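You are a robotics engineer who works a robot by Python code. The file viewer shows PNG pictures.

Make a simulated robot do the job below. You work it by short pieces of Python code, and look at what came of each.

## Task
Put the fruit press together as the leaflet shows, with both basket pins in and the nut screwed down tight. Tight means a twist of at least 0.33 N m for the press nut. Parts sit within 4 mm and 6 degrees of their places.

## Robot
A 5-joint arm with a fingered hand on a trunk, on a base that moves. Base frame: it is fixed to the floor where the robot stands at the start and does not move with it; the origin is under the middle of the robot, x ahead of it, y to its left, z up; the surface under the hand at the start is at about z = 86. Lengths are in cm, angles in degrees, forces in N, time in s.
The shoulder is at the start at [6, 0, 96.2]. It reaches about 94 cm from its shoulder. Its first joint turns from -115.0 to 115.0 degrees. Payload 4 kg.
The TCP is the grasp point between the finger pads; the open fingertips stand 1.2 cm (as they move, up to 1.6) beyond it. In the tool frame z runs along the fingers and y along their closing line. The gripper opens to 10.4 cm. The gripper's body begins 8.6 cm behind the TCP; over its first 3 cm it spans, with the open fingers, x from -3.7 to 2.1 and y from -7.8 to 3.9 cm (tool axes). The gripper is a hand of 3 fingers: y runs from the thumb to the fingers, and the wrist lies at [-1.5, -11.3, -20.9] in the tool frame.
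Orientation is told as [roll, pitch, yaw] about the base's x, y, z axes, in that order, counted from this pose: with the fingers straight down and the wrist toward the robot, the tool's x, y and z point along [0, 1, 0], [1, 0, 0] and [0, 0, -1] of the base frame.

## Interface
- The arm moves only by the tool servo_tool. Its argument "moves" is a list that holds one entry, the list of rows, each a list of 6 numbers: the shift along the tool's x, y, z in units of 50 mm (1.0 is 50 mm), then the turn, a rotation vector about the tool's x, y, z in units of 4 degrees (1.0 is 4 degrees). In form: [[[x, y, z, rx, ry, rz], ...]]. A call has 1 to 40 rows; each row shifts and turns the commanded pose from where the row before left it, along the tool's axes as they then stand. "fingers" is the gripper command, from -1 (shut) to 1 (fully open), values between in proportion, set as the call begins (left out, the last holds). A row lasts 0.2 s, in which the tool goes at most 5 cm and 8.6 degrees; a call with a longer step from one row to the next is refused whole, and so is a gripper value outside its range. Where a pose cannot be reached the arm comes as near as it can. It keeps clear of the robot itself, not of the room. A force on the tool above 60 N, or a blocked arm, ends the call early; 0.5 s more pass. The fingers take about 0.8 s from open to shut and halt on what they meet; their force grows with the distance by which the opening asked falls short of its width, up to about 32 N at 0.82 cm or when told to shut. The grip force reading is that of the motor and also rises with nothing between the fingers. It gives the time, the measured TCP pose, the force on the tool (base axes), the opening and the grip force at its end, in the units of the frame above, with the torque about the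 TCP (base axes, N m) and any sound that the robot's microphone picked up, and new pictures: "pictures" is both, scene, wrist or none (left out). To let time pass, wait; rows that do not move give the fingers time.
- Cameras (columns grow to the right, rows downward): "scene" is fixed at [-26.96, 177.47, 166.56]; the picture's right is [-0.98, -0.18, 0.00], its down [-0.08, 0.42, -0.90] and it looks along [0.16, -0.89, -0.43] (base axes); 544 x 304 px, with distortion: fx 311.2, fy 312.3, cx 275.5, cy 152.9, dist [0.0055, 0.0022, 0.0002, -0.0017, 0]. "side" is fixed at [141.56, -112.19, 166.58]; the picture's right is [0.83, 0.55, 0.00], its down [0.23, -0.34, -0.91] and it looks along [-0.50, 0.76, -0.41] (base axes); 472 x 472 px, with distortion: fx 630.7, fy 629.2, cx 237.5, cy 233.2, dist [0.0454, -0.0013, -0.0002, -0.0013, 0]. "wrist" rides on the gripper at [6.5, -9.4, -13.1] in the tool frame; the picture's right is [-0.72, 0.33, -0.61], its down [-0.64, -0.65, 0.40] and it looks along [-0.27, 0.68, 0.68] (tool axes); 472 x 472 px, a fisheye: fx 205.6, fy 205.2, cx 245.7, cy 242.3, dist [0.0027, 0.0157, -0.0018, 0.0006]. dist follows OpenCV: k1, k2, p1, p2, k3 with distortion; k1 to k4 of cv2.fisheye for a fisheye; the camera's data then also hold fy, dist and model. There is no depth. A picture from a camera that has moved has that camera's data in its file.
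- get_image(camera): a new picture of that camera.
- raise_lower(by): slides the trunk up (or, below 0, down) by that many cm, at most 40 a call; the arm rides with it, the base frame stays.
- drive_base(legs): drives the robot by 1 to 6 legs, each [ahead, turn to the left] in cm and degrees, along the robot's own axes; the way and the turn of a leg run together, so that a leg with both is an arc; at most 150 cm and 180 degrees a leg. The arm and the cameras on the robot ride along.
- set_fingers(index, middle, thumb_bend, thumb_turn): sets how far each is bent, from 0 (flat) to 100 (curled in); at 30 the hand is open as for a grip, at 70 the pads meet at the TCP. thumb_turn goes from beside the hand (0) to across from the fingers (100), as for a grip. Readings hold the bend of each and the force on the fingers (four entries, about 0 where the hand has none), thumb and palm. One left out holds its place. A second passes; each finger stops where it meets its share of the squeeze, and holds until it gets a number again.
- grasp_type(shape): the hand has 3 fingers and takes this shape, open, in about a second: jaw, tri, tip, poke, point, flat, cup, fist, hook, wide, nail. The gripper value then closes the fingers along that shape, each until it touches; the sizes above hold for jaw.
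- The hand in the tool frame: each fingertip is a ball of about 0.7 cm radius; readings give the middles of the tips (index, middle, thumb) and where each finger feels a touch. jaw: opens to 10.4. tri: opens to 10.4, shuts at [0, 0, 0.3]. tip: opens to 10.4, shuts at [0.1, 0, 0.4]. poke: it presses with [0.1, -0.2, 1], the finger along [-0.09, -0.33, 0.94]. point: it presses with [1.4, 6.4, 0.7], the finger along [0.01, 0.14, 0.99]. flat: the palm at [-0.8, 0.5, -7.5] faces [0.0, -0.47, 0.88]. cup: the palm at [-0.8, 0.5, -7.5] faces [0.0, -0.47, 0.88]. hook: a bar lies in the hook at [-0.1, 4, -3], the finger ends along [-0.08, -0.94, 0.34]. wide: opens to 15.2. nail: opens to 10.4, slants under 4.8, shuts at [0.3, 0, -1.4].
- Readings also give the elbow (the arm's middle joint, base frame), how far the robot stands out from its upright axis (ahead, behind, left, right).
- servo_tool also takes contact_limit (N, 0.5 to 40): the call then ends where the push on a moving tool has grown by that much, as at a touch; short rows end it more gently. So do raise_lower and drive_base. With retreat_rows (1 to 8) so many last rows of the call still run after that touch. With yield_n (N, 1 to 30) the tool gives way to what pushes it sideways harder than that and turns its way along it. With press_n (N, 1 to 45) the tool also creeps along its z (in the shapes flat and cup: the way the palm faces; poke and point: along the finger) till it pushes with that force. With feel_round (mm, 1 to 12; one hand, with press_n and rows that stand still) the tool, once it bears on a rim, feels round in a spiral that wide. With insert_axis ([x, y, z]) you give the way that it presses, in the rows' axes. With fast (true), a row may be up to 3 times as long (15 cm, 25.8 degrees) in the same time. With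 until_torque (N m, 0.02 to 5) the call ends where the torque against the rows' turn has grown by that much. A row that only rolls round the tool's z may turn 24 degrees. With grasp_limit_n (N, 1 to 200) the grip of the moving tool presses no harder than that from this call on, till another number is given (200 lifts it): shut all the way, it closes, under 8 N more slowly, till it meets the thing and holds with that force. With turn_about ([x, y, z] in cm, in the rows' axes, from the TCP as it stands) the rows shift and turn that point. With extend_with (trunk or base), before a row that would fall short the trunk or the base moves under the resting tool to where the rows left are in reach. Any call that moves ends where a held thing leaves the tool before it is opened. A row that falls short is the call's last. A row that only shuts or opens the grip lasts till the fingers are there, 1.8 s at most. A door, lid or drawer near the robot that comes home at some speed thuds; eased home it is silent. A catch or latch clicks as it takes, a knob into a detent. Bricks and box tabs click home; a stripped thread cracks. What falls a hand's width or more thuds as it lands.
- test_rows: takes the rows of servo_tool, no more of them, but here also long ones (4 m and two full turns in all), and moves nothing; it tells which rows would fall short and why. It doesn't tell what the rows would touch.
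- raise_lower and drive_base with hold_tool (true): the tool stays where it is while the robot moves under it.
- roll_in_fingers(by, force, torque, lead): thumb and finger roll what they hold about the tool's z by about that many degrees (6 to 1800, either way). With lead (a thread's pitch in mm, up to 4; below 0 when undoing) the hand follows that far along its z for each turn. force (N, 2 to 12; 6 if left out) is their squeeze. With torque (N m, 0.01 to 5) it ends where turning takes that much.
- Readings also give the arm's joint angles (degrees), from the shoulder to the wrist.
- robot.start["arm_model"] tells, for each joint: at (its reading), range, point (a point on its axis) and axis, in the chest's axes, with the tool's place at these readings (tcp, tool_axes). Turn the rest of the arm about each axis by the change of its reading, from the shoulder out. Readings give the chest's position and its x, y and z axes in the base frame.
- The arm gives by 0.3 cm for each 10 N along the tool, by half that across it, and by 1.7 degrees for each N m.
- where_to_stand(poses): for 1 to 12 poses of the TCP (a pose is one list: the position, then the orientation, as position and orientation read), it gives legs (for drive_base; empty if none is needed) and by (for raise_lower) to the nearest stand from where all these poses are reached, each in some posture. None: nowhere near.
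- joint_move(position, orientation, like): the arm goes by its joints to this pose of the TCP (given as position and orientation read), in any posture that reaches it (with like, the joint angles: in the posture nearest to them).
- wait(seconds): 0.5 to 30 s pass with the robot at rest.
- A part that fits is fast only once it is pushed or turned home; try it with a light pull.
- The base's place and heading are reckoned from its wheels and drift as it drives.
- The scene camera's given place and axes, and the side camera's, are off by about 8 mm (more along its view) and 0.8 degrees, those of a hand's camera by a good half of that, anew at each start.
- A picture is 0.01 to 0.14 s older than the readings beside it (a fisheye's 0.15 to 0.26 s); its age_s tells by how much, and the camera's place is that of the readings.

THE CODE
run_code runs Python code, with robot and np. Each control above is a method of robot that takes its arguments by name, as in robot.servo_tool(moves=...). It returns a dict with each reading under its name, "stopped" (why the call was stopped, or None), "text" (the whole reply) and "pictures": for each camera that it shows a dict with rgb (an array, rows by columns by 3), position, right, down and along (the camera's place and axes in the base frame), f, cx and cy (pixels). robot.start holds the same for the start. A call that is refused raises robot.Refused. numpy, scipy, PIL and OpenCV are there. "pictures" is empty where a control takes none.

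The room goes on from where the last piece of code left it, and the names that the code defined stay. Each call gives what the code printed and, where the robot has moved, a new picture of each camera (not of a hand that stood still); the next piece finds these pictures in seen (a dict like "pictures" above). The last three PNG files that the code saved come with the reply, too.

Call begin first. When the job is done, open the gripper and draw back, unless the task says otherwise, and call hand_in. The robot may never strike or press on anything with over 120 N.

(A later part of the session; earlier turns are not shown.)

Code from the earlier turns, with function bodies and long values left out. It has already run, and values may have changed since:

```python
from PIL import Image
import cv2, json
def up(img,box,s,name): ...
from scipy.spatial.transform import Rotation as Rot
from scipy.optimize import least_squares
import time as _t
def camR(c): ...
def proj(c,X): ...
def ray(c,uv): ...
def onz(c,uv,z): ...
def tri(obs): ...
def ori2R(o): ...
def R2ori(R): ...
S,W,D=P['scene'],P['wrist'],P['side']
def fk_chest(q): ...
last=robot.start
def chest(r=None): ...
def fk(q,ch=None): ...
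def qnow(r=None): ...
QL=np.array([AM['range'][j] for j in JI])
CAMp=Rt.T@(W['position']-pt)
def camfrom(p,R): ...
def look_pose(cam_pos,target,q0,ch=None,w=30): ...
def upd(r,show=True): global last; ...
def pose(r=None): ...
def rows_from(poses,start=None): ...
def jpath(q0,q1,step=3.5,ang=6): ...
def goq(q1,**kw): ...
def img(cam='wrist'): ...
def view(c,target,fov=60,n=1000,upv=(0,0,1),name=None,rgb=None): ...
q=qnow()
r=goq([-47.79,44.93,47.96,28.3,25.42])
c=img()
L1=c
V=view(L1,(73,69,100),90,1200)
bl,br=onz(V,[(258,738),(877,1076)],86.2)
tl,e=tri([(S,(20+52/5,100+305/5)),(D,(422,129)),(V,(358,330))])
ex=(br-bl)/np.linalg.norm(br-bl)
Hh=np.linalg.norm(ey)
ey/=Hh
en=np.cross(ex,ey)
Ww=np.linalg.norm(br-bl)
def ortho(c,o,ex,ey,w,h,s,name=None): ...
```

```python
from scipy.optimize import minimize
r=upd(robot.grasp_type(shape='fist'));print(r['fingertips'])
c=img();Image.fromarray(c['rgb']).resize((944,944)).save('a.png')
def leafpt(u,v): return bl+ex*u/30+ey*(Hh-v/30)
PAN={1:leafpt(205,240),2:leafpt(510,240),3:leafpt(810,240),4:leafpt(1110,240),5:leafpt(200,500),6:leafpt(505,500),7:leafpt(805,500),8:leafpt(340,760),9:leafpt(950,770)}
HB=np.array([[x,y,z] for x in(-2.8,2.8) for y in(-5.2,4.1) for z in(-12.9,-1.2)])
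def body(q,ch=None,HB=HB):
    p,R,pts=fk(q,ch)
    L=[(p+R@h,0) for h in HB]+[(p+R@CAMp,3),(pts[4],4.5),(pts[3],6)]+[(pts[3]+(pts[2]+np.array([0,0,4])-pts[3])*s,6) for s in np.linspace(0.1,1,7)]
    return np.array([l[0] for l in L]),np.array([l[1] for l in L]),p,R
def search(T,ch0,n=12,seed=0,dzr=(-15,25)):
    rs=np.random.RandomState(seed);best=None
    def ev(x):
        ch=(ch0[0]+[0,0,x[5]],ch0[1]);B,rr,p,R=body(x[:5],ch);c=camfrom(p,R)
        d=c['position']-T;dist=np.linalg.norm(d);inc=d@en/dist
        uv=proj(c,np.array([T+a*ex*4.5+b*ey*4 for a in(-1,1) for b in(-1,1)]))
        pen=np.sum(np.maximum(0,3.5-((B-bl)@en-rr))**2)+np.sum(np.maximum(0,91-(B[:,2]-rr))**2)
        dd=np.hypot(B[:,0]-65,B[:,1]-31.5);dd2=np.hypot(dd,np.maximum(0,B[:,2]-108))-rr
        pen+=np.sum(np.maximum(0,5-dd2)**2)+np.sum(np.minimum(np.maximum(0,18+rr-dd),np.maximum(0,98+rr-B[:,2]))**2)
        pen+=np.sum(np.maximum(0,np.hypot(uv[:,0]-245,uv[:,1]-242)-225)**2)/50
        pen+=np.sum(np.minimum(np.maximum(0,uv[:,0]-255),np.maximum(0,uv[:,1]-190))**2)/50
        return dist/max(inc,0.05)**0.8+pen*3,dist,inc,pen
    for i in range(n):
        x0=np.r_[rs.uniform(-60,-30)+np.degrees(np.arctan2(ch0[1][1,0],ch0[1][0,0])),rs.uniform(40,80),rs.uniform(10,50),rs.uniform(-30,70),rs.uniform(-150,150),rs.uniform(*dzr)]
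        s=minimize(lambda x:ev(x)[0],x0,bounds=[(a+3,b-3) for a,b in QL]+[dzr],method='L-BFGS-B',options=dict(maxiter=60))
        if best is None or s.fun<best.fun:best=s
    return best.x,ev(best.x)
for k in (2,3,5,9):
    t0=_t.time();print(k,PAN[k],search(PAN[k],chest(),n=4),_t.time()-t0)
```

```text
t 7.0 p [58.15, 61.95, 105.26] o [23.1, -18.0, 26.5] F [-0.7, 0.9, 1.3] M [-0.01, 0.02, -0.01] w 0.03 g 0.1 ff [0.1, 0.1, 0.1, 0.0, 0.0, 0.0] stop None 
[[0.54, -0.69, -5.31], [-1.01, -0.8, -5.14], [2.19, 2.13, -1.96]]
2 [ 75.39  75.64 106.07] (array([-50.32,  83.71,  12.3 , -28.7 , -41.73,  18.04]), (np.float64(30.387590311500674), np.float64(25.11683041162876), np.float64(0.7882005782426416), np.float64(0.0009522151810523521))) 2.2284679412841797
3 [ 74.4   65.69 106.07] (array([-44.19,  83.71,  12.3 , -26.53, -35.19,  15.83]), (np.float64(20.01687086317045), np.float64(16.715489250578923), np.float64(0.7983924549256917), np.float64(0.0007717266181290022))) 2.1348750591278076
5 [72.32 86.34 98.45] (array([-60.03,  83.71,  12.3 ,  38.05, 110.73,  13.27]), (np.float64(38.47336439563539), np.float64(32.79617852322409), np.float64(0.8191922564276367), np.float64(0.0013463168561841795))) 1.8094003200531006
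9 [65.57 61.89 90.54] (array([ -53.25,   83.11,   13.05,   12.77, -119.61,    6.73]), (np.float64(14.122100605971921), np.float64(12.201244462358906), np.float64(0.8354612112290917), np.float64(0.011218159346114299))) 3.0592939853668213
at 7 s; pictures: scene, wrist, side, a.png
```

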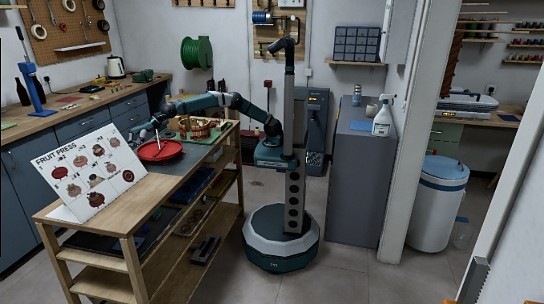

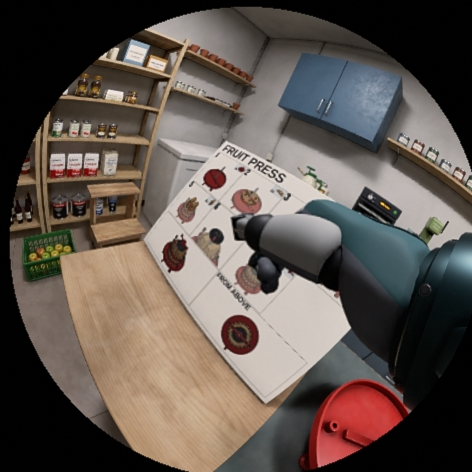

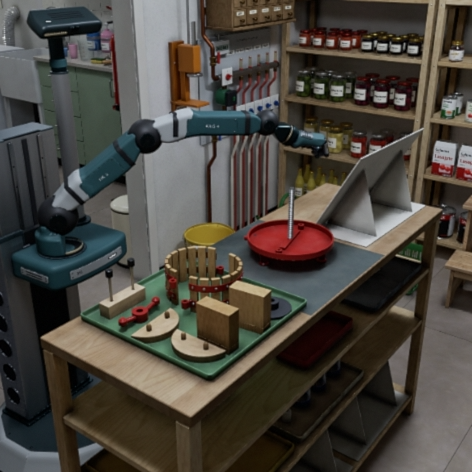

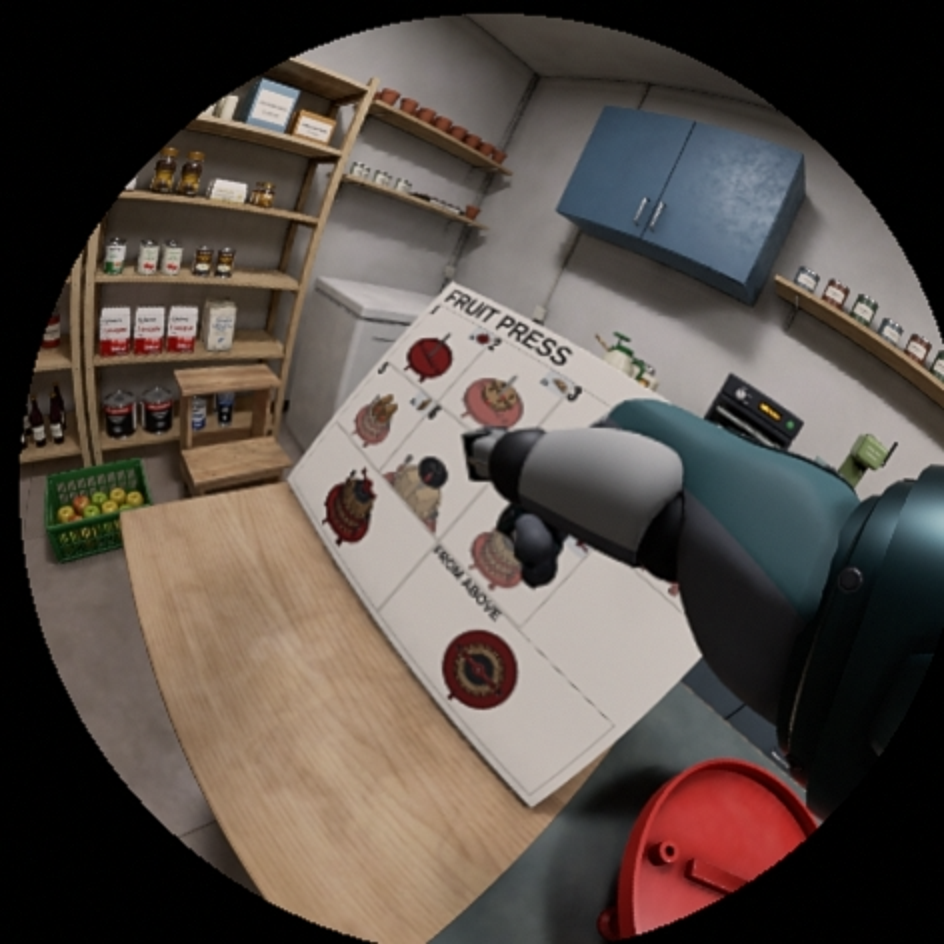

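```python
def ik(p,R,q0=None,ch=None,w=20):
    q0=qnow() if q0 is None else np.array(q0,float)
    def f(q):
        a,B,_=fk(q,ch);return np.r_[a-p,w*Rot.from_matrix(B@R.T).as_rotvec()]
    s=least_squares(f,np.clip(q0,QL[:,0]+.5,QL[:,1]-.5),bounds=(QL[:,0],QL[:,1]));e=f(s.x)
    return s.x,np.linalg.norm(e[:3]),np.degrees(np.linalg.norm(e[3:])/w)
def ik_cam(cp,pitch,roll,ch=None):
    # pitch: q2+q4+q6 sum (143 = fingers down, 180 = roll axis down)
    def f(x):
        q=np.array([x[0],x[1],x[2],pitch-x[1]-x[2],roll]);p,R,_=fk(q,ch);return p+R@CAMp-cp
    s=least_squares(f,[qnow()[0],20,70],bounds=([-112,-18,13],[112,155,147]));x=s.x
    return np.array([x[0],x[1],x[2],pitch-x[1]-x[2],roll]),np.linalg.norm(s.fun)
VW=[]
def snap(tag=''):
    r=robot.get_image(camera='wrist');c=r['pictures']['wrist'];c['tag']=tag;c['odo']=last['robot x, y, heading']
    M=camR(c);u,s,vt=np.linalg.svd(M);M=u@vt
    c['Rt']=M@CAMR0.T;c['pt']=np.array(c['position'])-c['Rt']@CAMp0
    VW.append(c);return c
r=robot.get_image(camera='wrist');print(r.keys(),r['text'])
CAMp0=np.array([6.5,-9.4,-13.1]);M=np.array([[-0.72,0.33,-0.61],[-0.64,-0.65,0.40],[-0.27,0.68,0.68]]).T
u,s,vt=np.linalg.svd(M);CAMR0=u@vt
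for cp,pi,ro in [((55,31,130),170,0),((65,20,130),175,60),((50,0,125),170,0),((60,-12,125),175,-70),((55,-18,125),175,90),((70,0,124),175,150),((45,-15,124),160,0),((70,-12,122),165,-140)]:
    q,e=ik_cam(np.array(cp),pi,ro);B,rr,p,R=body(q);print(q,round(e,2),p,(B[:,2]-rr).min())
```

```text
dict_keys(['stopped', 'text', 'taken', 'pictures']) taken
[-24.25  48.18  13.   108.82   0.  ] 2.54 [ 57.96  24.97 112.51] 111.71972330164252
[-12.76  40.34  26.64 108.02  60.  ] 0.0 [ 61.33  16.36 113.37] 111.8259847537068
[10.27  9.87 79.93 80.21  0.  ] 0.0 [ 51.1   -6.72 108.96] 108.17175129319999
[ 12.34  52.99  13.   109.01 -70.  ] 3.32 [ 63.69 -15.56 107.71] 106.09100004857854
[23.38  7.21 85.06 82.73 90.  ] 0.0 [ 50.65 -15.53 108.31] 106.56686733949375
[ -4.88  33.78  48.41  92.81 150.  ] 0.0 [ 68.19   5.68 107.63] 105.70595366778774
[31.88  3.32 89.21 67.47  0.  ] 0.0 [ 45.89 -23.1  108.6 ] 108.55279536901543
[   3.11   56.06   13.     95.94 -140.  ] 3.76 [ 75.51  -7.3  105.82] 103.10516262996548
at 7 s; pictures: none, as the robot has not moved
```

```python
goq([-47.8,5,75,63,0])
upd(robot.raise_lower(by=14))
SV=[((55,31,131),170,0),((65,20,131),175,60),((50,0,125),170,0),((60,-12,125),175,-70),((70,-12,124),165,-140),((45,-15,124),160,0),((55,-18,125),175,90),((70,0,124),175,150)]
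for cp,pi,ro in SV:
    q,e=ik_cam(np.array(cp),pi,ro)
    lo=[]
    for s in np.linspace(0,1,15):
        B,rr,p,R=body(qnow()+(q-qnow())*s); dd=np.hypot(np.hypot(B[:,0]-65,B[:,1]-31.5),np.maximum(0,B[:,2]-108))-rr;lo.append([(B[:,2]-rr).min(),dd.min()])
    lo=np.min(lo,0);print(q,e,lo)
    if lo[0]<103 or lo[1]<3: print('skip');continue
    goq(q);robot.wait(seconds=0.5);snap()
def sheet(ims,name,cols=2,s=1.0):
    ims=[Image.fromarray(i) if isinstance(i,np.ndarray) else i for i in ims]
    w=max(int(i.width*s) for i in ims);h=max(int(i.height*s) for i in ims);rows=(len(ims)+cols-1)//cols
    o=Image.new('RGB',(w*cols,h*rows))
    for k,i in enumerate(ims): o.paste(i.resize((int(i.width*s),int(i.height*s)),Image.LANCZOS),(k%cols*w,k//cols*h))
    o.save(name)
sheet([c['rgb'] for c in VW[:4]],'a.png',2,1.6);sheet([c['rgb'] for c in VW[4:]],'b.png',2,1.6)
```

```text
t 9.5 p [40.27, 39.78, 118.62] o [-0.2, 0.1, 47.8] F [-0.3, 0.1, 0.0] M [-0.01, 0.03, -0.01] w 0.03 g 0.1 ff [0.1, 0.0, 0.0, 0.0, 0.1, 0.0] stop None 
t 11.7 p [40.2, 39.74, 132.62] o [-0.1, 0.2, 47.8] F [-0.8, -0.4, 0.6] M [-0.02, -0.01, 0.03] w 0.03 g 0.0 ff [0.0, 0.0, 0.0, 0.1, 0.0, 0.0] stop None 
[-24.5   37.64  51.94  80.42   0.  ] 5.609351264630105e-13 [114.17   6.79]
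t 14.2 p [59.9, 26.08, 114.94] o [0.0, 26.9, 24.5] F [0.6, 0.1, -0.4] M [0.01, -0.01, 0.01] w 0.03 g 0.0 ff [0.1, 0.0, 0.0, 0.0, 0.1, 0.0] stop None 
[-12.73  30.19  65.44  79.37  60.  ] 1.3183392379744044e-13 [112.83   6.67]
t 17.5 p [61.22, 16.34, 114.39] o [5.3, 34.3, -44.3] F [0.7, 0.2, -0.5] M [-0.03, 0.0, 0.0] w 0.03 g 0.0 ff [0.0, 0.0, 0.1, 0.0, 0.0, 0.1] stop None 
[ 10.32  11.89 100.16  57.95   0.  ] 3.1803744475284605e-12 [108.17  15.86]
t 20.1 p [50.79, -6.83, 109.13] o [0.0, 27.2, -10.4] F [-0.4, -0.9, 0.6] M [0.05, -0.04, -0.01] w 0.03 g 0.0 ff [0.0, 0.1, 0.0, 0.0, 0.0, 0.1] stop None 
[ 12.37  47.44  44.25  83.31 -70.  ] 4.8744733526050666e-14 [107.77  35.97]
t 23.5 p [66.85, -16.07, 109.29] o [-5.7, 35.2, 54.5] F [-0.4, 0.1, 0.1] M [-0.02, 0.01, 0.04] w 0.03 g 0.0 ff [0.1, 0.0, 0.0, 0.1, 0.1, 0.0] stop None 
[   3.51   55.91   30.87   78.22 -140.  ] 5.883906880482556e-11 [106.8  31.2]
t 27.3 p [78.71, -8.08, 109.5] o [-14.4, 47.7, 126.6] F [-0.4, 0.1, -0.1] M [0.0, 0.04, -0.01] w 0.03 g 0.0 ff [0.1, 0.0, 0.0, 0.1, 0.0, 0.1] stop None 
[ 31.88   6.54 108.37  45.09   0.  ] 9.045691071695287e-11 [106.91  31.39]
t 33.9 p [45.89, -23.19, 108.74] o [0.1, 16.9, -31.9] F [-0.4, -0.8, -0.7] M [-0.01, -0.01, -0.02] w 0.03 g 0.1 ff [0.1, 0.1, 0.0, 0.1, 0.0, 0.0] stop None 
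[ 23.4   10.21 104.23  60.56  90.  ] 1.464821375527116e-14 [106.57  45.68]
t 37.6 p [50.7, -15.38, 108.14] o [6.1, 36.9, -109.7] F [-1.1, 0.8, 0.3] M [0.02, -0.02, 0.03] w 0.03 g 0.0 ff [0.0, 0.0, 0.0, 0.0, 0.0, 0.0] stop None 
[ -4.87  32.61  73.08  69.31 150.  ] 1.551136925266137e-14 [105.71  22.29]
t 40.5 p [68.14, 5.57, 107.66] o [3.4, 41.2, -143.0] F [0.7, -1.3, 0.3] M [0.02, 0.03, -0.01] w 0.03 g 0.1 ff [0.0, 0.0, 0.0, 0.1, 0.0, 0.0] stop None
at 41 s; pictures: scene, wrist, side, a.png, b.png
```

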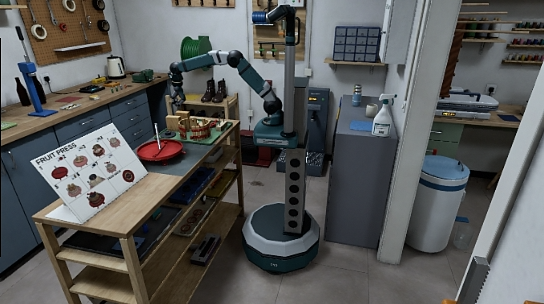

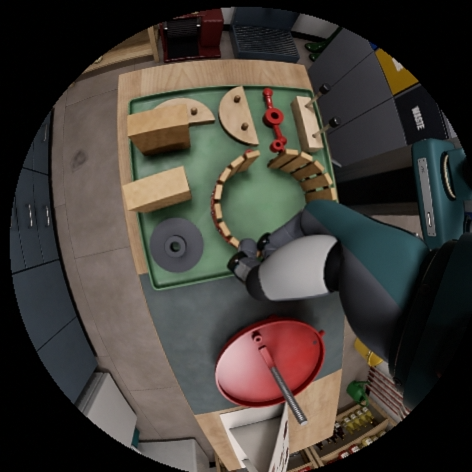

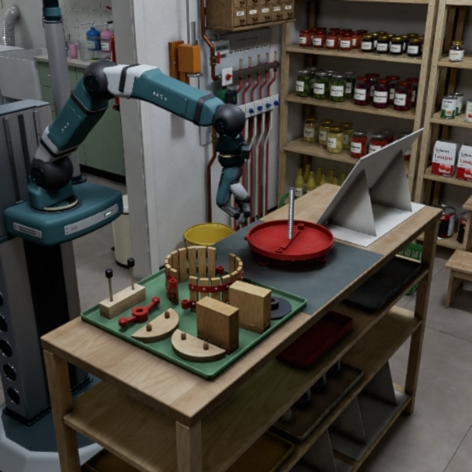

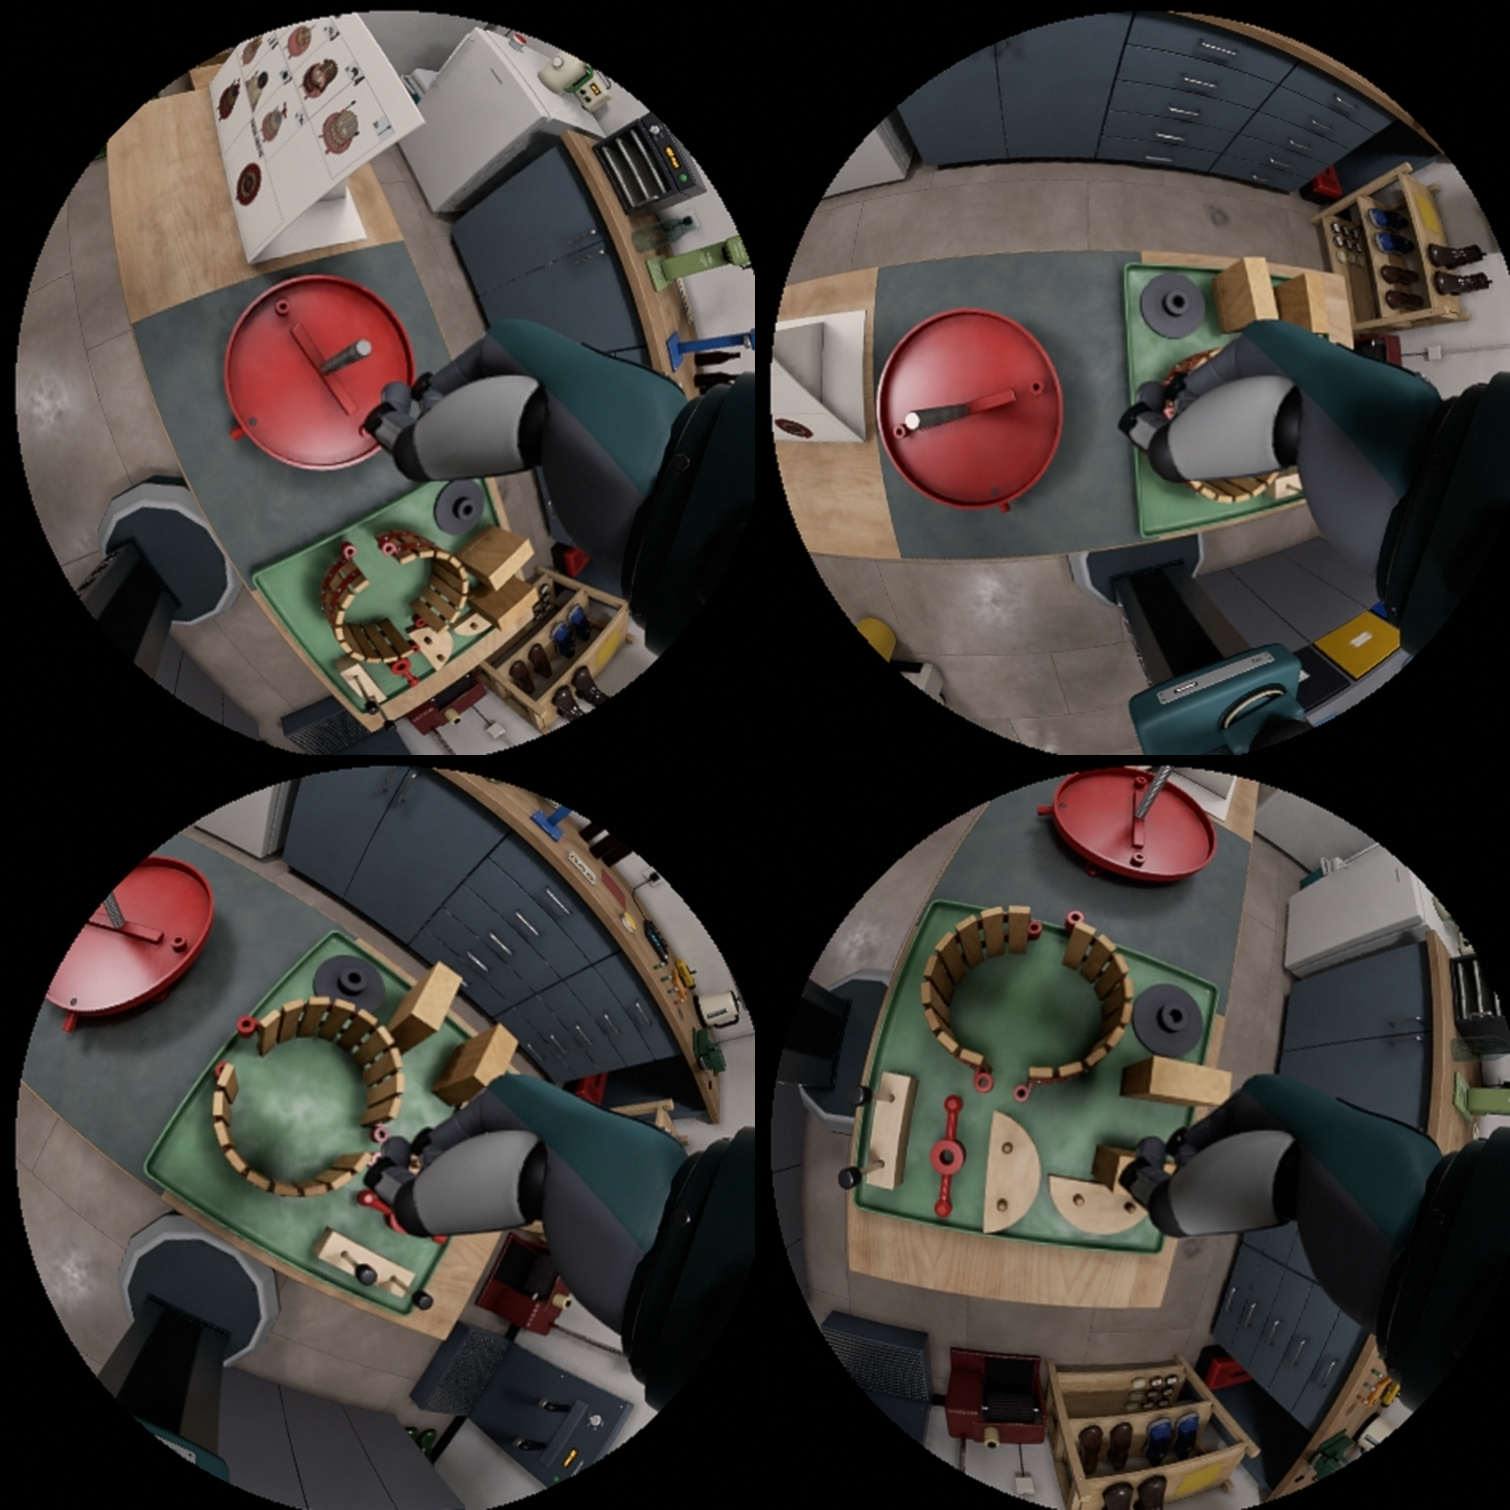

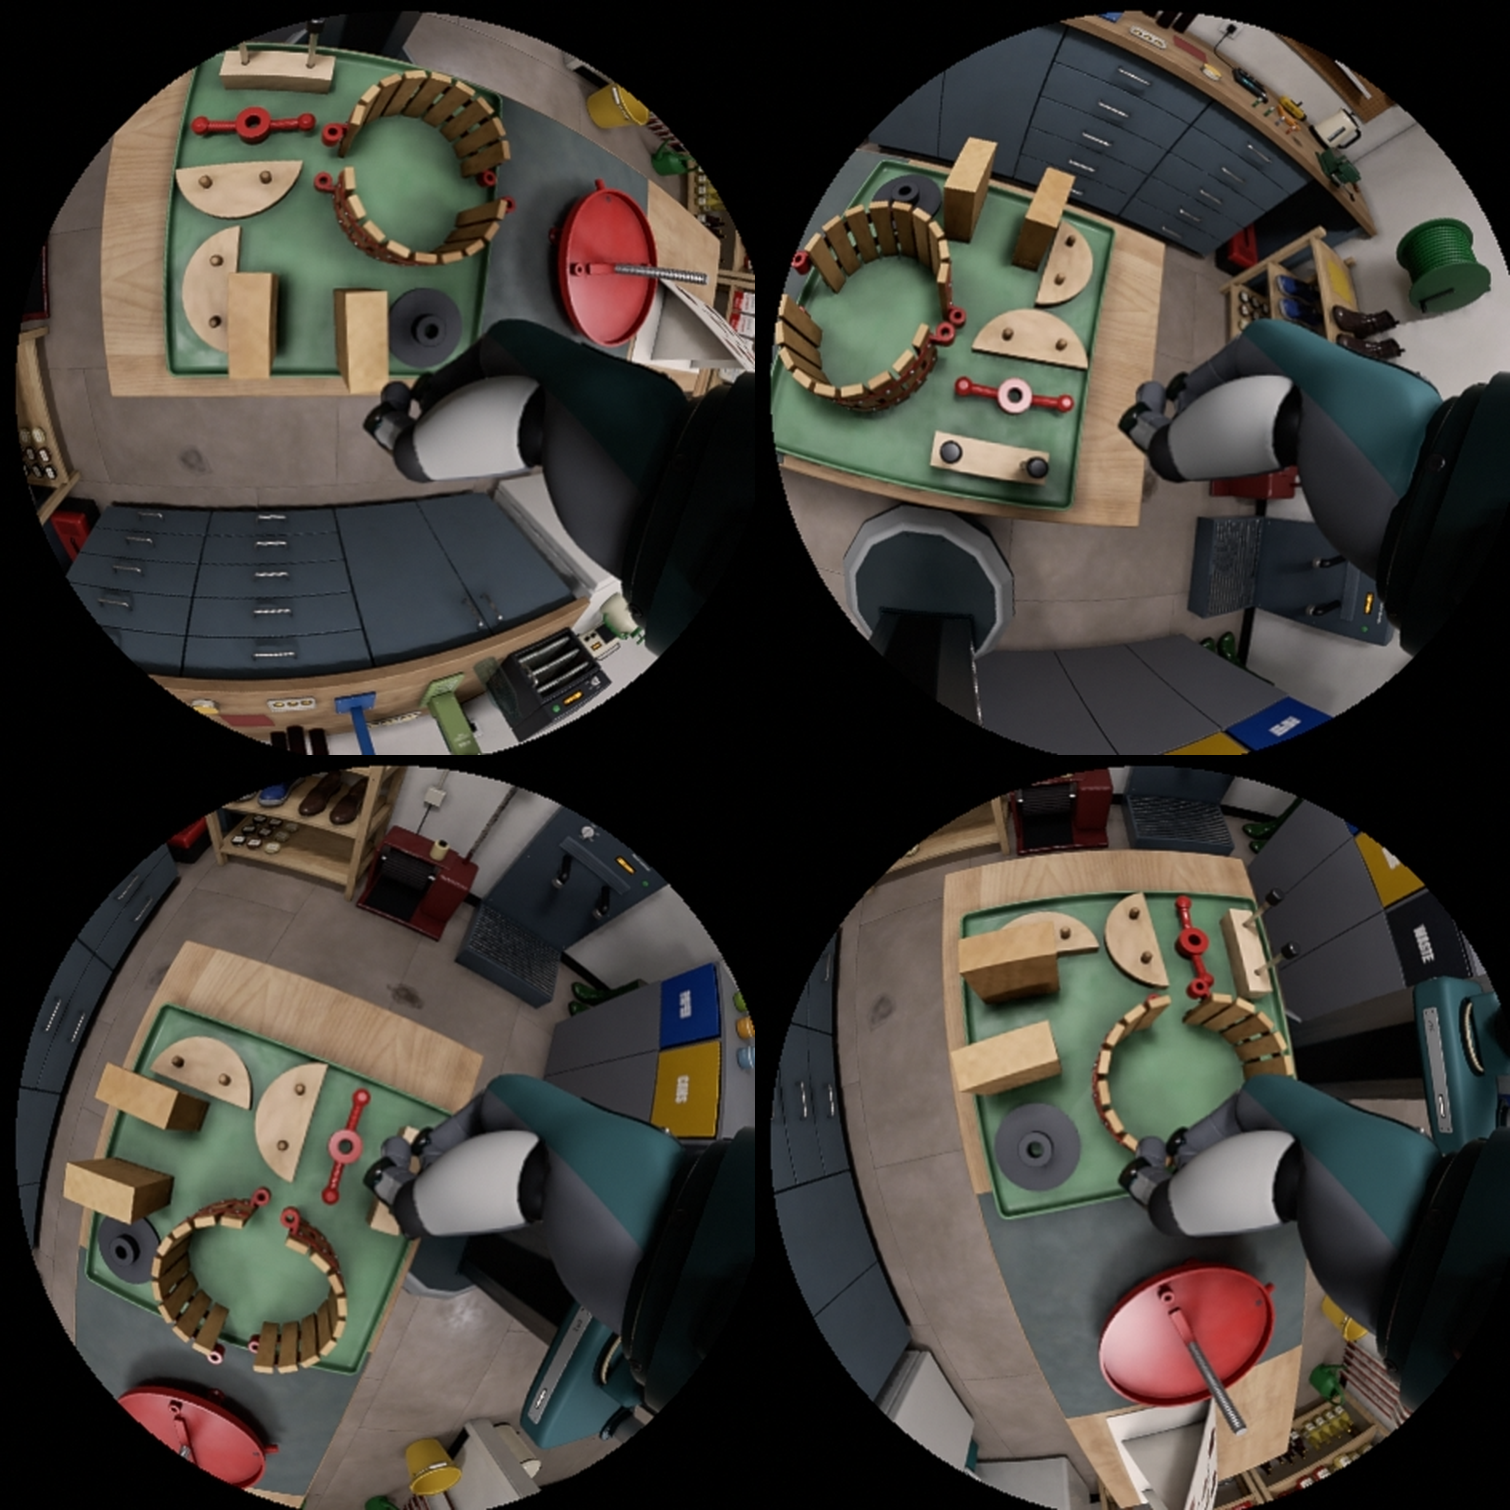

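```python
from scipy.sparse import lil_matrix
sift=cv2.SIFT_create(contrastThreshold=0.012)
def handmask(c):
    m=np.zeros((472,472),np.uint8);cv2.circle(m,(245,242),230,255,-1)
    cv2.fillPoly(m,[np.array([(195,360),(215,310),(220,250),(240,220),(300,190),(400,215),(472,225),(472,472),(385,420),(335,335),(300,335),(250,370)])],0)
    return m
def feats(c,mask=None):
    U=[];Dsc=[];m=handmask(c) if mask is None else mask
    o=np.array(c['position'])
    for tg,fov,n in [((0,0,-1),115,1100)]+[((np.cos(a),np.sin(a),-0.55),60,420) for a in np.arange(6)*np.pi/3]:
        upv=(1,0,0) if tg[2]==-1 else (0,0,1)
        v=view(c,o+np.array(tg),fov,n,upv)
        mm=view(c,o+np.array(tg),fov,n,upv,rgb=m)['rgb']
        k,d=sift.detectAndCompute(cv2.cvtColor(v['rgb'],cv2.COLOR_RGB2GRAY),(mm>200).astype(np.uint8))
        if not k: continue
        pts=np.array([x.pt for x in k]);sz=np.array([x.size for x in k])
        ok=sz<22
        uv=proj(c,o+ray(v,pts))
        U.append(uv[ok]);Dsc.append(d[ok])
    U=np.vstack(U);Dsc=np.vstack(Dsc);Dsc=np.sqrt(Dsc/Dsc.sum(1,keepdims=True)).astype(np.float32)
    return U,Dsc
def pairmatch(a,b,tol=0.025):
    bf=cv2.BFMatcher();ms=bf.knnMatch(a['fd'],b['fd'],k=3);out=[]
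    for m in ms:
        o=[x for x in m[1:] if np.linalg.norm(b['fu'][x.trainIdx]-b['fu'][m[0].trainIdx])>2]
        if o and m[0].distance<0.78*o[0].distance: out.append((m[0].queryIdx,m[0].trainIdx))
    out=np.array(out).reshape(-1,2)
    if not len(out): return out
    ra=ray(a,a['fu'][out[:,0]]);rb=ray(b,b['fu'][out[:,1]]);t=np.array(b['position'])-np.array(a['position'])
    n=np.cross(t,ra);n/=np.linalg.norm(n,axis=1)[:,None]
    e=np.abs((n*rb).sum(1));nn=np.cross(ra,rb);d=(np.cross(t,rb)*nn).sum(1)/(nn*nn).sum(1)
    return out[(e<tol)&(d>10)&(d<400)]
for c in VW: c['fu'],c['fd']=feats(c)
print([len(c['fu']) for c in VW])
def tracks(VS):
    par={}
    def fd(x):
        while par.setdefault(x,x)!=x:x=par[x]
        return x
    for i in range(len(VS)):
        for j in range(i+1,len(VS)):
            for a,b in pairmatch(VS[i],VS[j]): par[fd((i,a))]=fd((j,b))
    G={}
    for x in list(par): G.setdefault(fd(x),[]).append(x)
    T=[]
    for g in G.values():
        d={}
        for i,a in g:d.setdefault(i,[]).append(VS[i]['fu'][a])
        ob=[(i,np.mean(v,0)) for i,v in d.items() if np.ptp(v,axis=0).max()<1.5]
        if len(ob)>=2:
            X,e=tri([(VS[i],u) for i,u in ob])
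            if max(e)<7 and np.linalg.norm(X-VS[ob[0][0]]['position'])<400:T.append((X,ob))
    return T
TR=tracks(VW);print(len(TR),np.bincount([len(t[1]) for t in TR]))
def mkcam(c,he,dp=np.zeros(6)):
    Rt=Rot.from_rotvec(dp[3:]).as_matrix()@c['Rt'];d=dict(c)
    d['position']=c['pt']+dp[:3]+Rt@(CAMp0+he[:3]);M=Rt@Rot.from_rotvec(he[3:6]).as_matrix()@CAMR0
    d['right'],d['down'],d['along']=M.T;return d
def BA(VS,TR,he0=np.zeros(6),sp=0.05,sr=0.12,nfev=30):
    n=len(VS);ci=np.array([i for t in TR for i,u in t[1]]);pi=np.array([k for k,t in enumerate(TR) for _ in t[1]]);uv=np.array([u for t in TR for i,u in t[1]])
    def f(x):
        he=x[:6];dp=x[6:6+6*n].reshape(n,6);X=x[6+6*n:].reshape(-1,3);r=np.zeros((len(ci),2))
        for i in range(n):
            k=ci==i
            if k.any(): r[k]=proj(mkcam(VS[i],he,dp[i]),X[pi[k]])-uv[k]
        r=r/0.4;nr=np.linalg.norm(r,axis=1,keepdims=True)+1e-9;r=r/nr*np.sqrt(np.log1p(nr**2/2)*2)
        return np.r_[r.ravel(),(dp/np.r_[[sp]*3,[np.radians(sr)]*3]).ravel(),he/np.r_[[.5]*3,[.01]*3]]
    x0=np.r_[he0,np.zeros(6*n),np.ravel([t[0] for t in TR])]
    A=lil_matrix((2*len(ci)+6*n+6,len(x0)),dtype=int)
    for k in range(len(ci)):
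        A[2*k:2*k+2,:6]=1;A[2*k:2*k+2,6+6*ci[k]:12+6*ci[k]]=1;A[2*k:2*k+2,6+6*n+3*pi[k]:9+6*n+3*pi[k]]=1
    for k in range(6*n):A[2*len(ci)+k,6+k]=1
    for k in range(6):A[2*len(ci)+6*n+k,k]=1
    s=least_squares(f,x0,jac_sparsity=A,x_scale='jac',max_nfev=nfev,tr_options=dict(atol=1e-10,btol=1e-10,maxiter=600))
    x=s.x;he=x[:6];dp=x[6:6+6*n].reshape(n,6);X=x[6+6*n:].reshape(-1,3)
    e=np.array([np.linalg.norm(proj(mkcam(VS[i],he,dp[i]),X[p])[0]-u) for i,p,u in zip(ci,pi,uv)])
    print('cost',s.cost,'med',np.median(e),np.percentile(e,90),s.nfev)
    return he,dp,X,e,pi
t0=_t.time();HE,DP,XP,ee,ppi=BA(VW,TR,nfev=60);print(HE[:3],np.degrees(HE[3:]));print(np.c_[DP[:,:3],np.degrees(DP[:,3:])],_t.time()-t0)
```

```text
[4210, 3415, 3125, 3956, 3849, 3528, 4327, 3601]
1569 [   0    0 1183  286   81   12    7]
cost 1250.8145297687986 med 0.15823305982673477 0.6487110781802281 60
[ 0.35  0.05 -0.07] [-0.11 -0.19 -0.03]
[[ 0.07  0.01  0.06  0.03 -0.04 -0.  ]
 [-0.06  0.04 -0.05  0.    0.08 -0.09]
 [ 0.04 -0.01 -0.01  0.01  0.03  0.04]
 [-0.03 -0.02 -0.14 -0.03 -0.01  0.06]
 [-0.03  0.03  0.04 -0.09 -0.03  0.08]
 [-0.06 -0.04  0.   -0.06  0.03 -0.06]
 [ 0.11  0.    0.01 -0.08  0.01 -0.09]
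 [-0.04 -0.01  0.09 -0.08 -0.03  0.02]] 19.02983856201172
at 41 s; pictures: none, as the robot has not moved
```

```python
from scipy.optimize._numdiff import approx_derivative,group_columns
import scipy.sparse as sps, scipy.sparse.linalg as spl
def BA(VS,TR,he0=np.zeros(6),sp=0.05,sr=0.12,it=15,pri=None,fixhe=False):
    n=len(VS);ci=np.array([i for t in TR for i,u in t[1]]);pi=np.array([k for k,t in enumerate(TR) for _ in t[1]]);uv=np.array([u for t in TR for i,u in t[1]])
    PR=np.tile(np.r_[[sp]*3,[np.radians(sr)]*3],(n,1)) if pri is None else pri
    def rep(x):
        he=x[:6];dp=x[6:6+6*n].reshape(n,6);X=x[6+6*n:].reshape(-1,3);r=np.zeros((len(ci),2))
        for i in range(n):
            k=ci==i
            if k.any(): r[k]=proj(mkcam(VS[i],he,dp[i]),X[pi[k]])-uv[k]
        return r
    def f(x): return np.r_[rep(x).ravel()/0.3,(x[6:6+6*n].reshape(n,6)/PR).ravel(),(x[:6]-he0)/np.r_[[.5]*3,[.01]*3]*(1e3 if fixhe else 1)]
    x=np.r_[he0,np.zeros(6*n),np.ravel([t[0] for t in TR])]
    A=lil_matrix((2*len(ci)+6*n+6,len(x)),dtype=int)
    for k in range(len(ci)):
        A[2*k:2*k+2,:6]=1;A[2*k:2*k+2,6+6*ci[k]:12+6*ci[k]]=1;A[2*k:2*k+2,6+6*n+3*pi[k]:9+6*n+3*pi[k]]=1
    for k in range(6*n):A[2*len(ci)+k,6+k]=1
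    for k in range(6):A[2*len(ci)+6*n+k,k]=1
    A=A.tocsc();g=np.r_[np.arange(6),6+np.tile(np.arange(6),n),12+np.tile(np.arange(3),len(TR))]
    for k in range(it):
        r=f(x);e=np.linalg.norm(r[:2*len(ci)].reshape(-1,2),axis=1);cc=max(1.5,10*0.6**k)
        w=np.r_[np.repeat(1/(1+(e/cc)**2),2),np.ones(6*n+6)]
        J=sps.csr_matrix(approx_derivative(f,x,method='2-point',sparsity=(A,g)))
        H=(J.T@sps.diags(w)@J).tocsc();H=H+sps.diags(H.diagonal()*1e-9+1e-3)
        dx=-spl.spsolve(H,J.T@(w*r));x=x+dx
    e=np.linalg.norm(rep(x),axis=1);print('med',np.median(e),np.percentile(e,90),np.abs(dx[:6]).max())
    return x[:6],x[6:6+6*n].reshape(n,6),x[6+6*n:].reshape(-1,3),e,pi
t0=_t.time();HE,DP,XP,ee,ppi=BA(VW,TR);print(HE[:3],np.degrees(HE[3:]));print(np.c_[DP[:,:3],np.degrees(DP[:,3:])],_t.time()-t0)
CV=[mkcam(c,HE,d) for c,d in zip(VW,DP)]
good=np.array([ee[ppi==k].max()<0.5 and len(TR[k][1])>=3 for k in range(len(TR))])
Z=XP[good];Z=Z[(Z[:,2]>80)&(Z[:,2]<110)&(Z[:,0]<90)&(Z[:,0]>35)];print(np.sort(Z[:,2]))
from PIL import ImageDraw
def top(c,z,x0,x1,y0,y1,s=25,name=None,grid=True,step=2):
    # picture: up = +x, left = +y
    im=Image.fromarray(ortho(c,(x0,y1,z),(0,-1,0),(1,0,0),y1-y0,x1-x0,s))
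    if grid:
        d=ImageDraw.Draw(im)
        for x in np.arange(np.ceil(x0/step)*step,x1,step):
            d.text((1,(x1-x)*s-5),'%g'%x,fill=(255,255,0))
            for y in np.arange(np.ceil(y0/step)*step,y1,step):
                u,v=(y1-y)*s,(x1-x)*s;d.line([u-2,v,u+2,v],fill=(0,255,255));d.line([u,v-2,u,v+2],fill=(0,255,255))
        for y in np.arange(np.ceil(y0/step)*step,y1,step): d.text(((y1-y)*s-6,1),'%g'%y,fill=(255,255,0))
    if name: im.save(name)
    return im
top(CV[3],87,38,84,-30,14,28,'a.png');top(CV[1],91,48,82,15,49,32,'b.png');
```

```text
med 0.14773028464388113 0.6874839717452133 0.0004379667392774104
[ 0.35  0.07 -0.05] [-0.11 -0.2  -0.04]
[[ 0.07  0.01  0.07  0.02 -0.02 -0.01]
 [-0.07  0.05 -0.06 -0.    0.08 -0.1 ]
 [ 0.04 -0.02 -0.01  0.01  0.03  0.04]
 [-0.03 -0.03 -0.15 -0.03 -0.01  0.06]
 [-0.04  0.03  0.04 -0.09 -0.03  0.09]
 [-0.06 -0.04 -0.   -0.06  0.02 -0.06]
 [ 0.12  0.    0.01 -0.09  0.01 -0.1 ]
 [-0.04 -0.01  0.11 -0.09 -0.03  0.02]] 6.6612162590026855
[85.05 85.75 85.75 85.76 85.77 85.78 85.8  85.83 85.83 85.84 85.85 85.9  85.9  85.9  85.91 85.91 85.92 85.93 85.94 85.95 85.97 85.98 85.99 85.99 86.01 86.04
 86.05 86.08 86.17 86.29 86.32 86.48 86.89 86.99 87.02 87.09 87.21 87.79 87.97 88.28 88.31 88.4  88.44 89.02 89.12 89.76 90.64 90.79 90.99 91.23 91.59 95.94
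 95.98 96.34]
at 41 s; pictures: a.png, b.png
```

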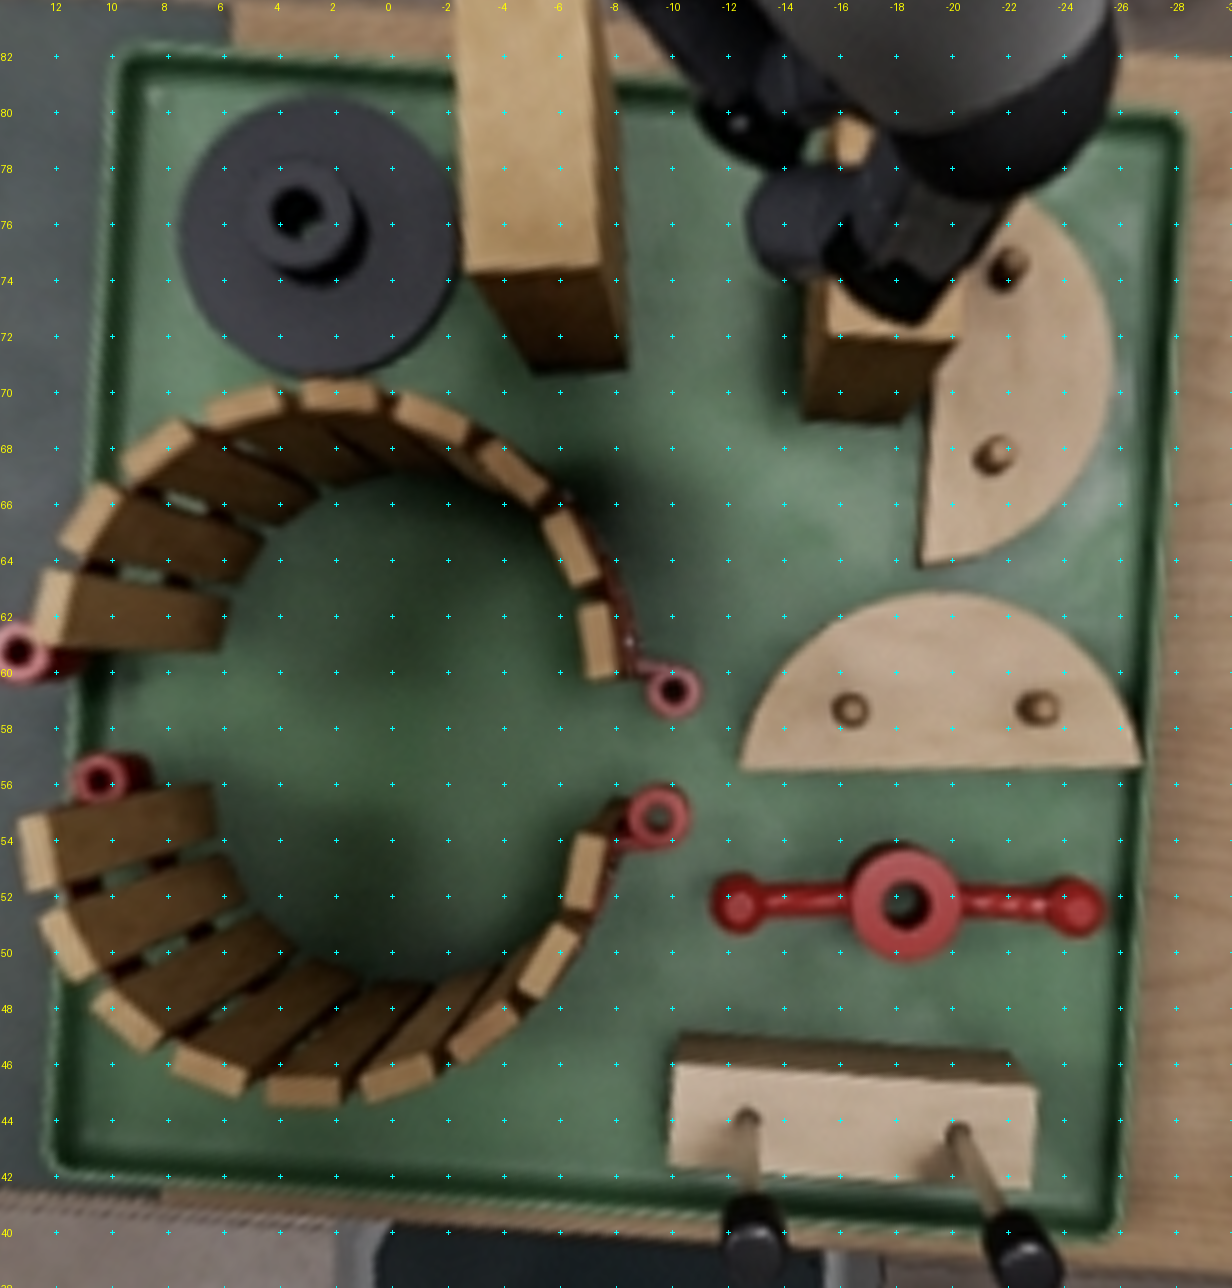

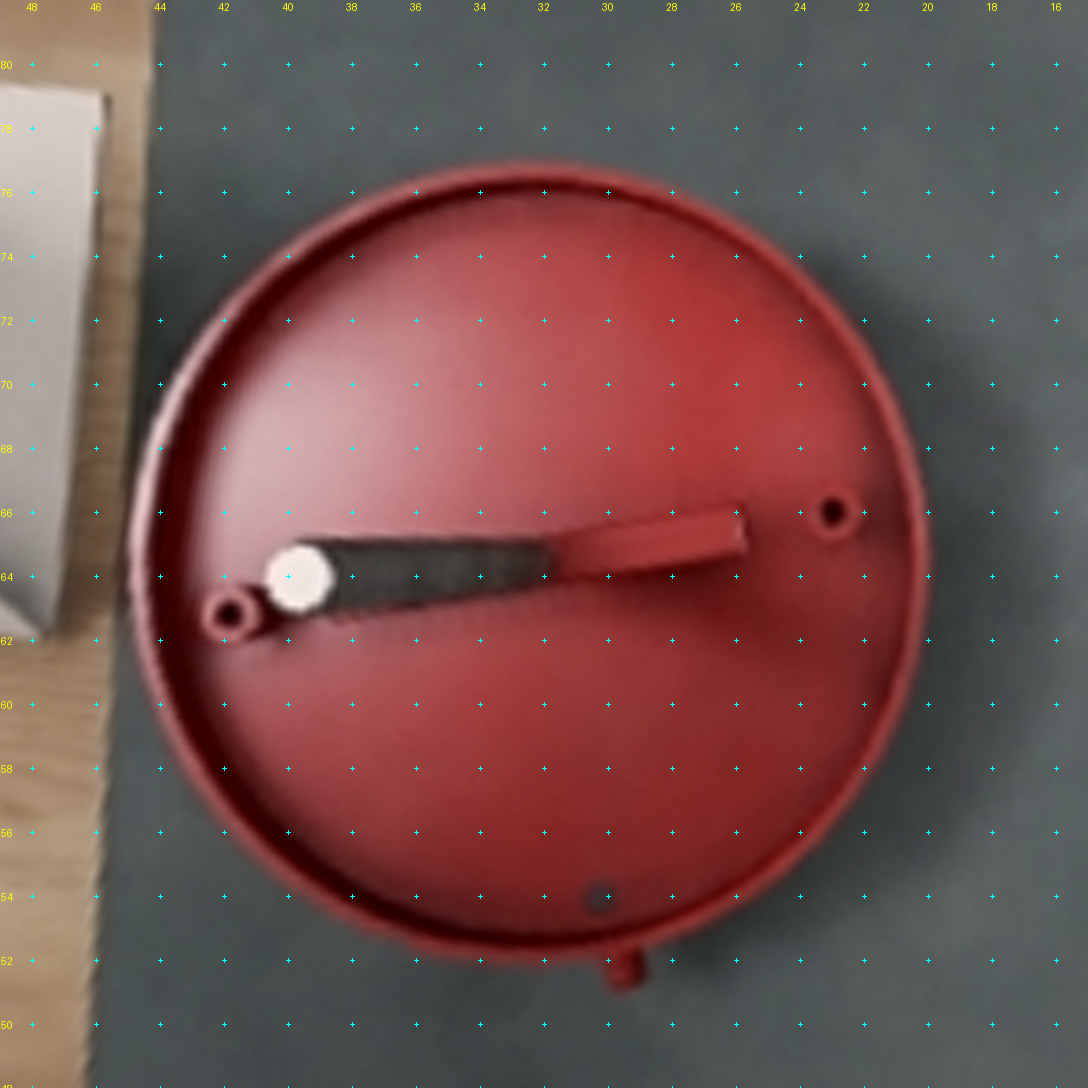

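```python
goq([10,-5,85,63,0]);print(last['stands out'])
r=upd(robot.drive_base(legs=[[0,45]]));print(r['robot x, y, heading'])
goq([55,-5,85,63,0])
r=upd(robot.drive_base(legs=[[0,41.5]]));print(r['robot x, y, heading'])
goq([86,-5,85,63,0])
print(last['text'])
```

```text
t 46.2 p [51.87, -6.6, 133.34] o [0.0, -0.2, -10.1] F [1.2, 0.1, -0.4] M [-0.02, 0.0, -0.04] w 0.03 g 0.3 ff [0.0, 0.0, 0.1, 0.0, 0.0, 0.0] stop None 
[56.1, 28.6, 32.6, 32.6]
t 48.8 p [40.69, 32.68, 133.12] o [0.0, -0.1, 36.2] F [-1.0, -1.0, -0.1] M [-0.01, -0.01, 0.03] w 0.03 g 0.0 ff [0.0, 0.1, 0.1, 0.0, 0.0, 0.1] stop None 
[0.21, -0.07, 46.0]
t 51.4 p [50.05, -1.3, 133.37] o [0.1, -0.3, -9.0] F [0.7, -0.1, 0.4] M [0.01, -0.01, 0.04] w 0.03 g 0.1 ff [0.0, 0.1, 0.0, 0.0, 0.0, 0.0] stop None 
t 53.8 p [38.15, 32.49, 133.47] o [0.1, -0.3, 33.1] F [-0.9, 0.0, -0.2] M [-0.01, -0.01, -0.02] w 0.03 g 0.1 ff [0.1, 0.1, 0.0, 0.0, 0.1, 0.0] stop None 
[-0.08, -0.07, 88.0]
t 55.9 p [46.49, 9.07, 133.03] o [-0.2, -0.1, 2.2] F [-0.6, -0.3, 0.1] M [0.0, 0.01, -0.01] w 0.03 g 0.1 ff [0.0, 0.1, 0.0, 0.1, 0.0, 0.0] stop None 
time: 55.9
position: [46.49, 9.07, 133.03]
orientation: [-0.2, -0.1, 2.2]
contact_force: [-0.6, -0.3, 0.1]
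moment: [0.0, 0.01, -0.01]
grip_width: 0.03
grasp_force: 0.1
shape: fist
bend: [100.0, 100.0, 85.0, 85.0]
finger forces: [0.0, 0.1, 0.0, 0.1, 0.0, 0.0]
fingertips: [[0.51, -0.46, -5.66], [-1.02, -0.66, -5.7], [1.94, 1.83, -1.91]]
joint angles: [86.0, -5.2, 0.0, 85.3, 0.0, 62.7, -0.4]
elbow: [1.2, 6.08, 144.35]
joints allow a turn about the tool's z of: [0.0, 0.0]
trunk travel left (down, up): [-61.5, 37.5]
robot x, y, heading: [-0.08, -0.07, 87.9]
stands out: [28.6, 28.6, 32.6, 50.5]
chest position: [0.01, -0.06, 110.17]
chest axes: [[0.0358, 0.9994, 0.0], [-0.9994, 0.0358, 0.0], [0.0, 0.0, 1.0]]
at 56 s; pictures: scene, wrist, side
```

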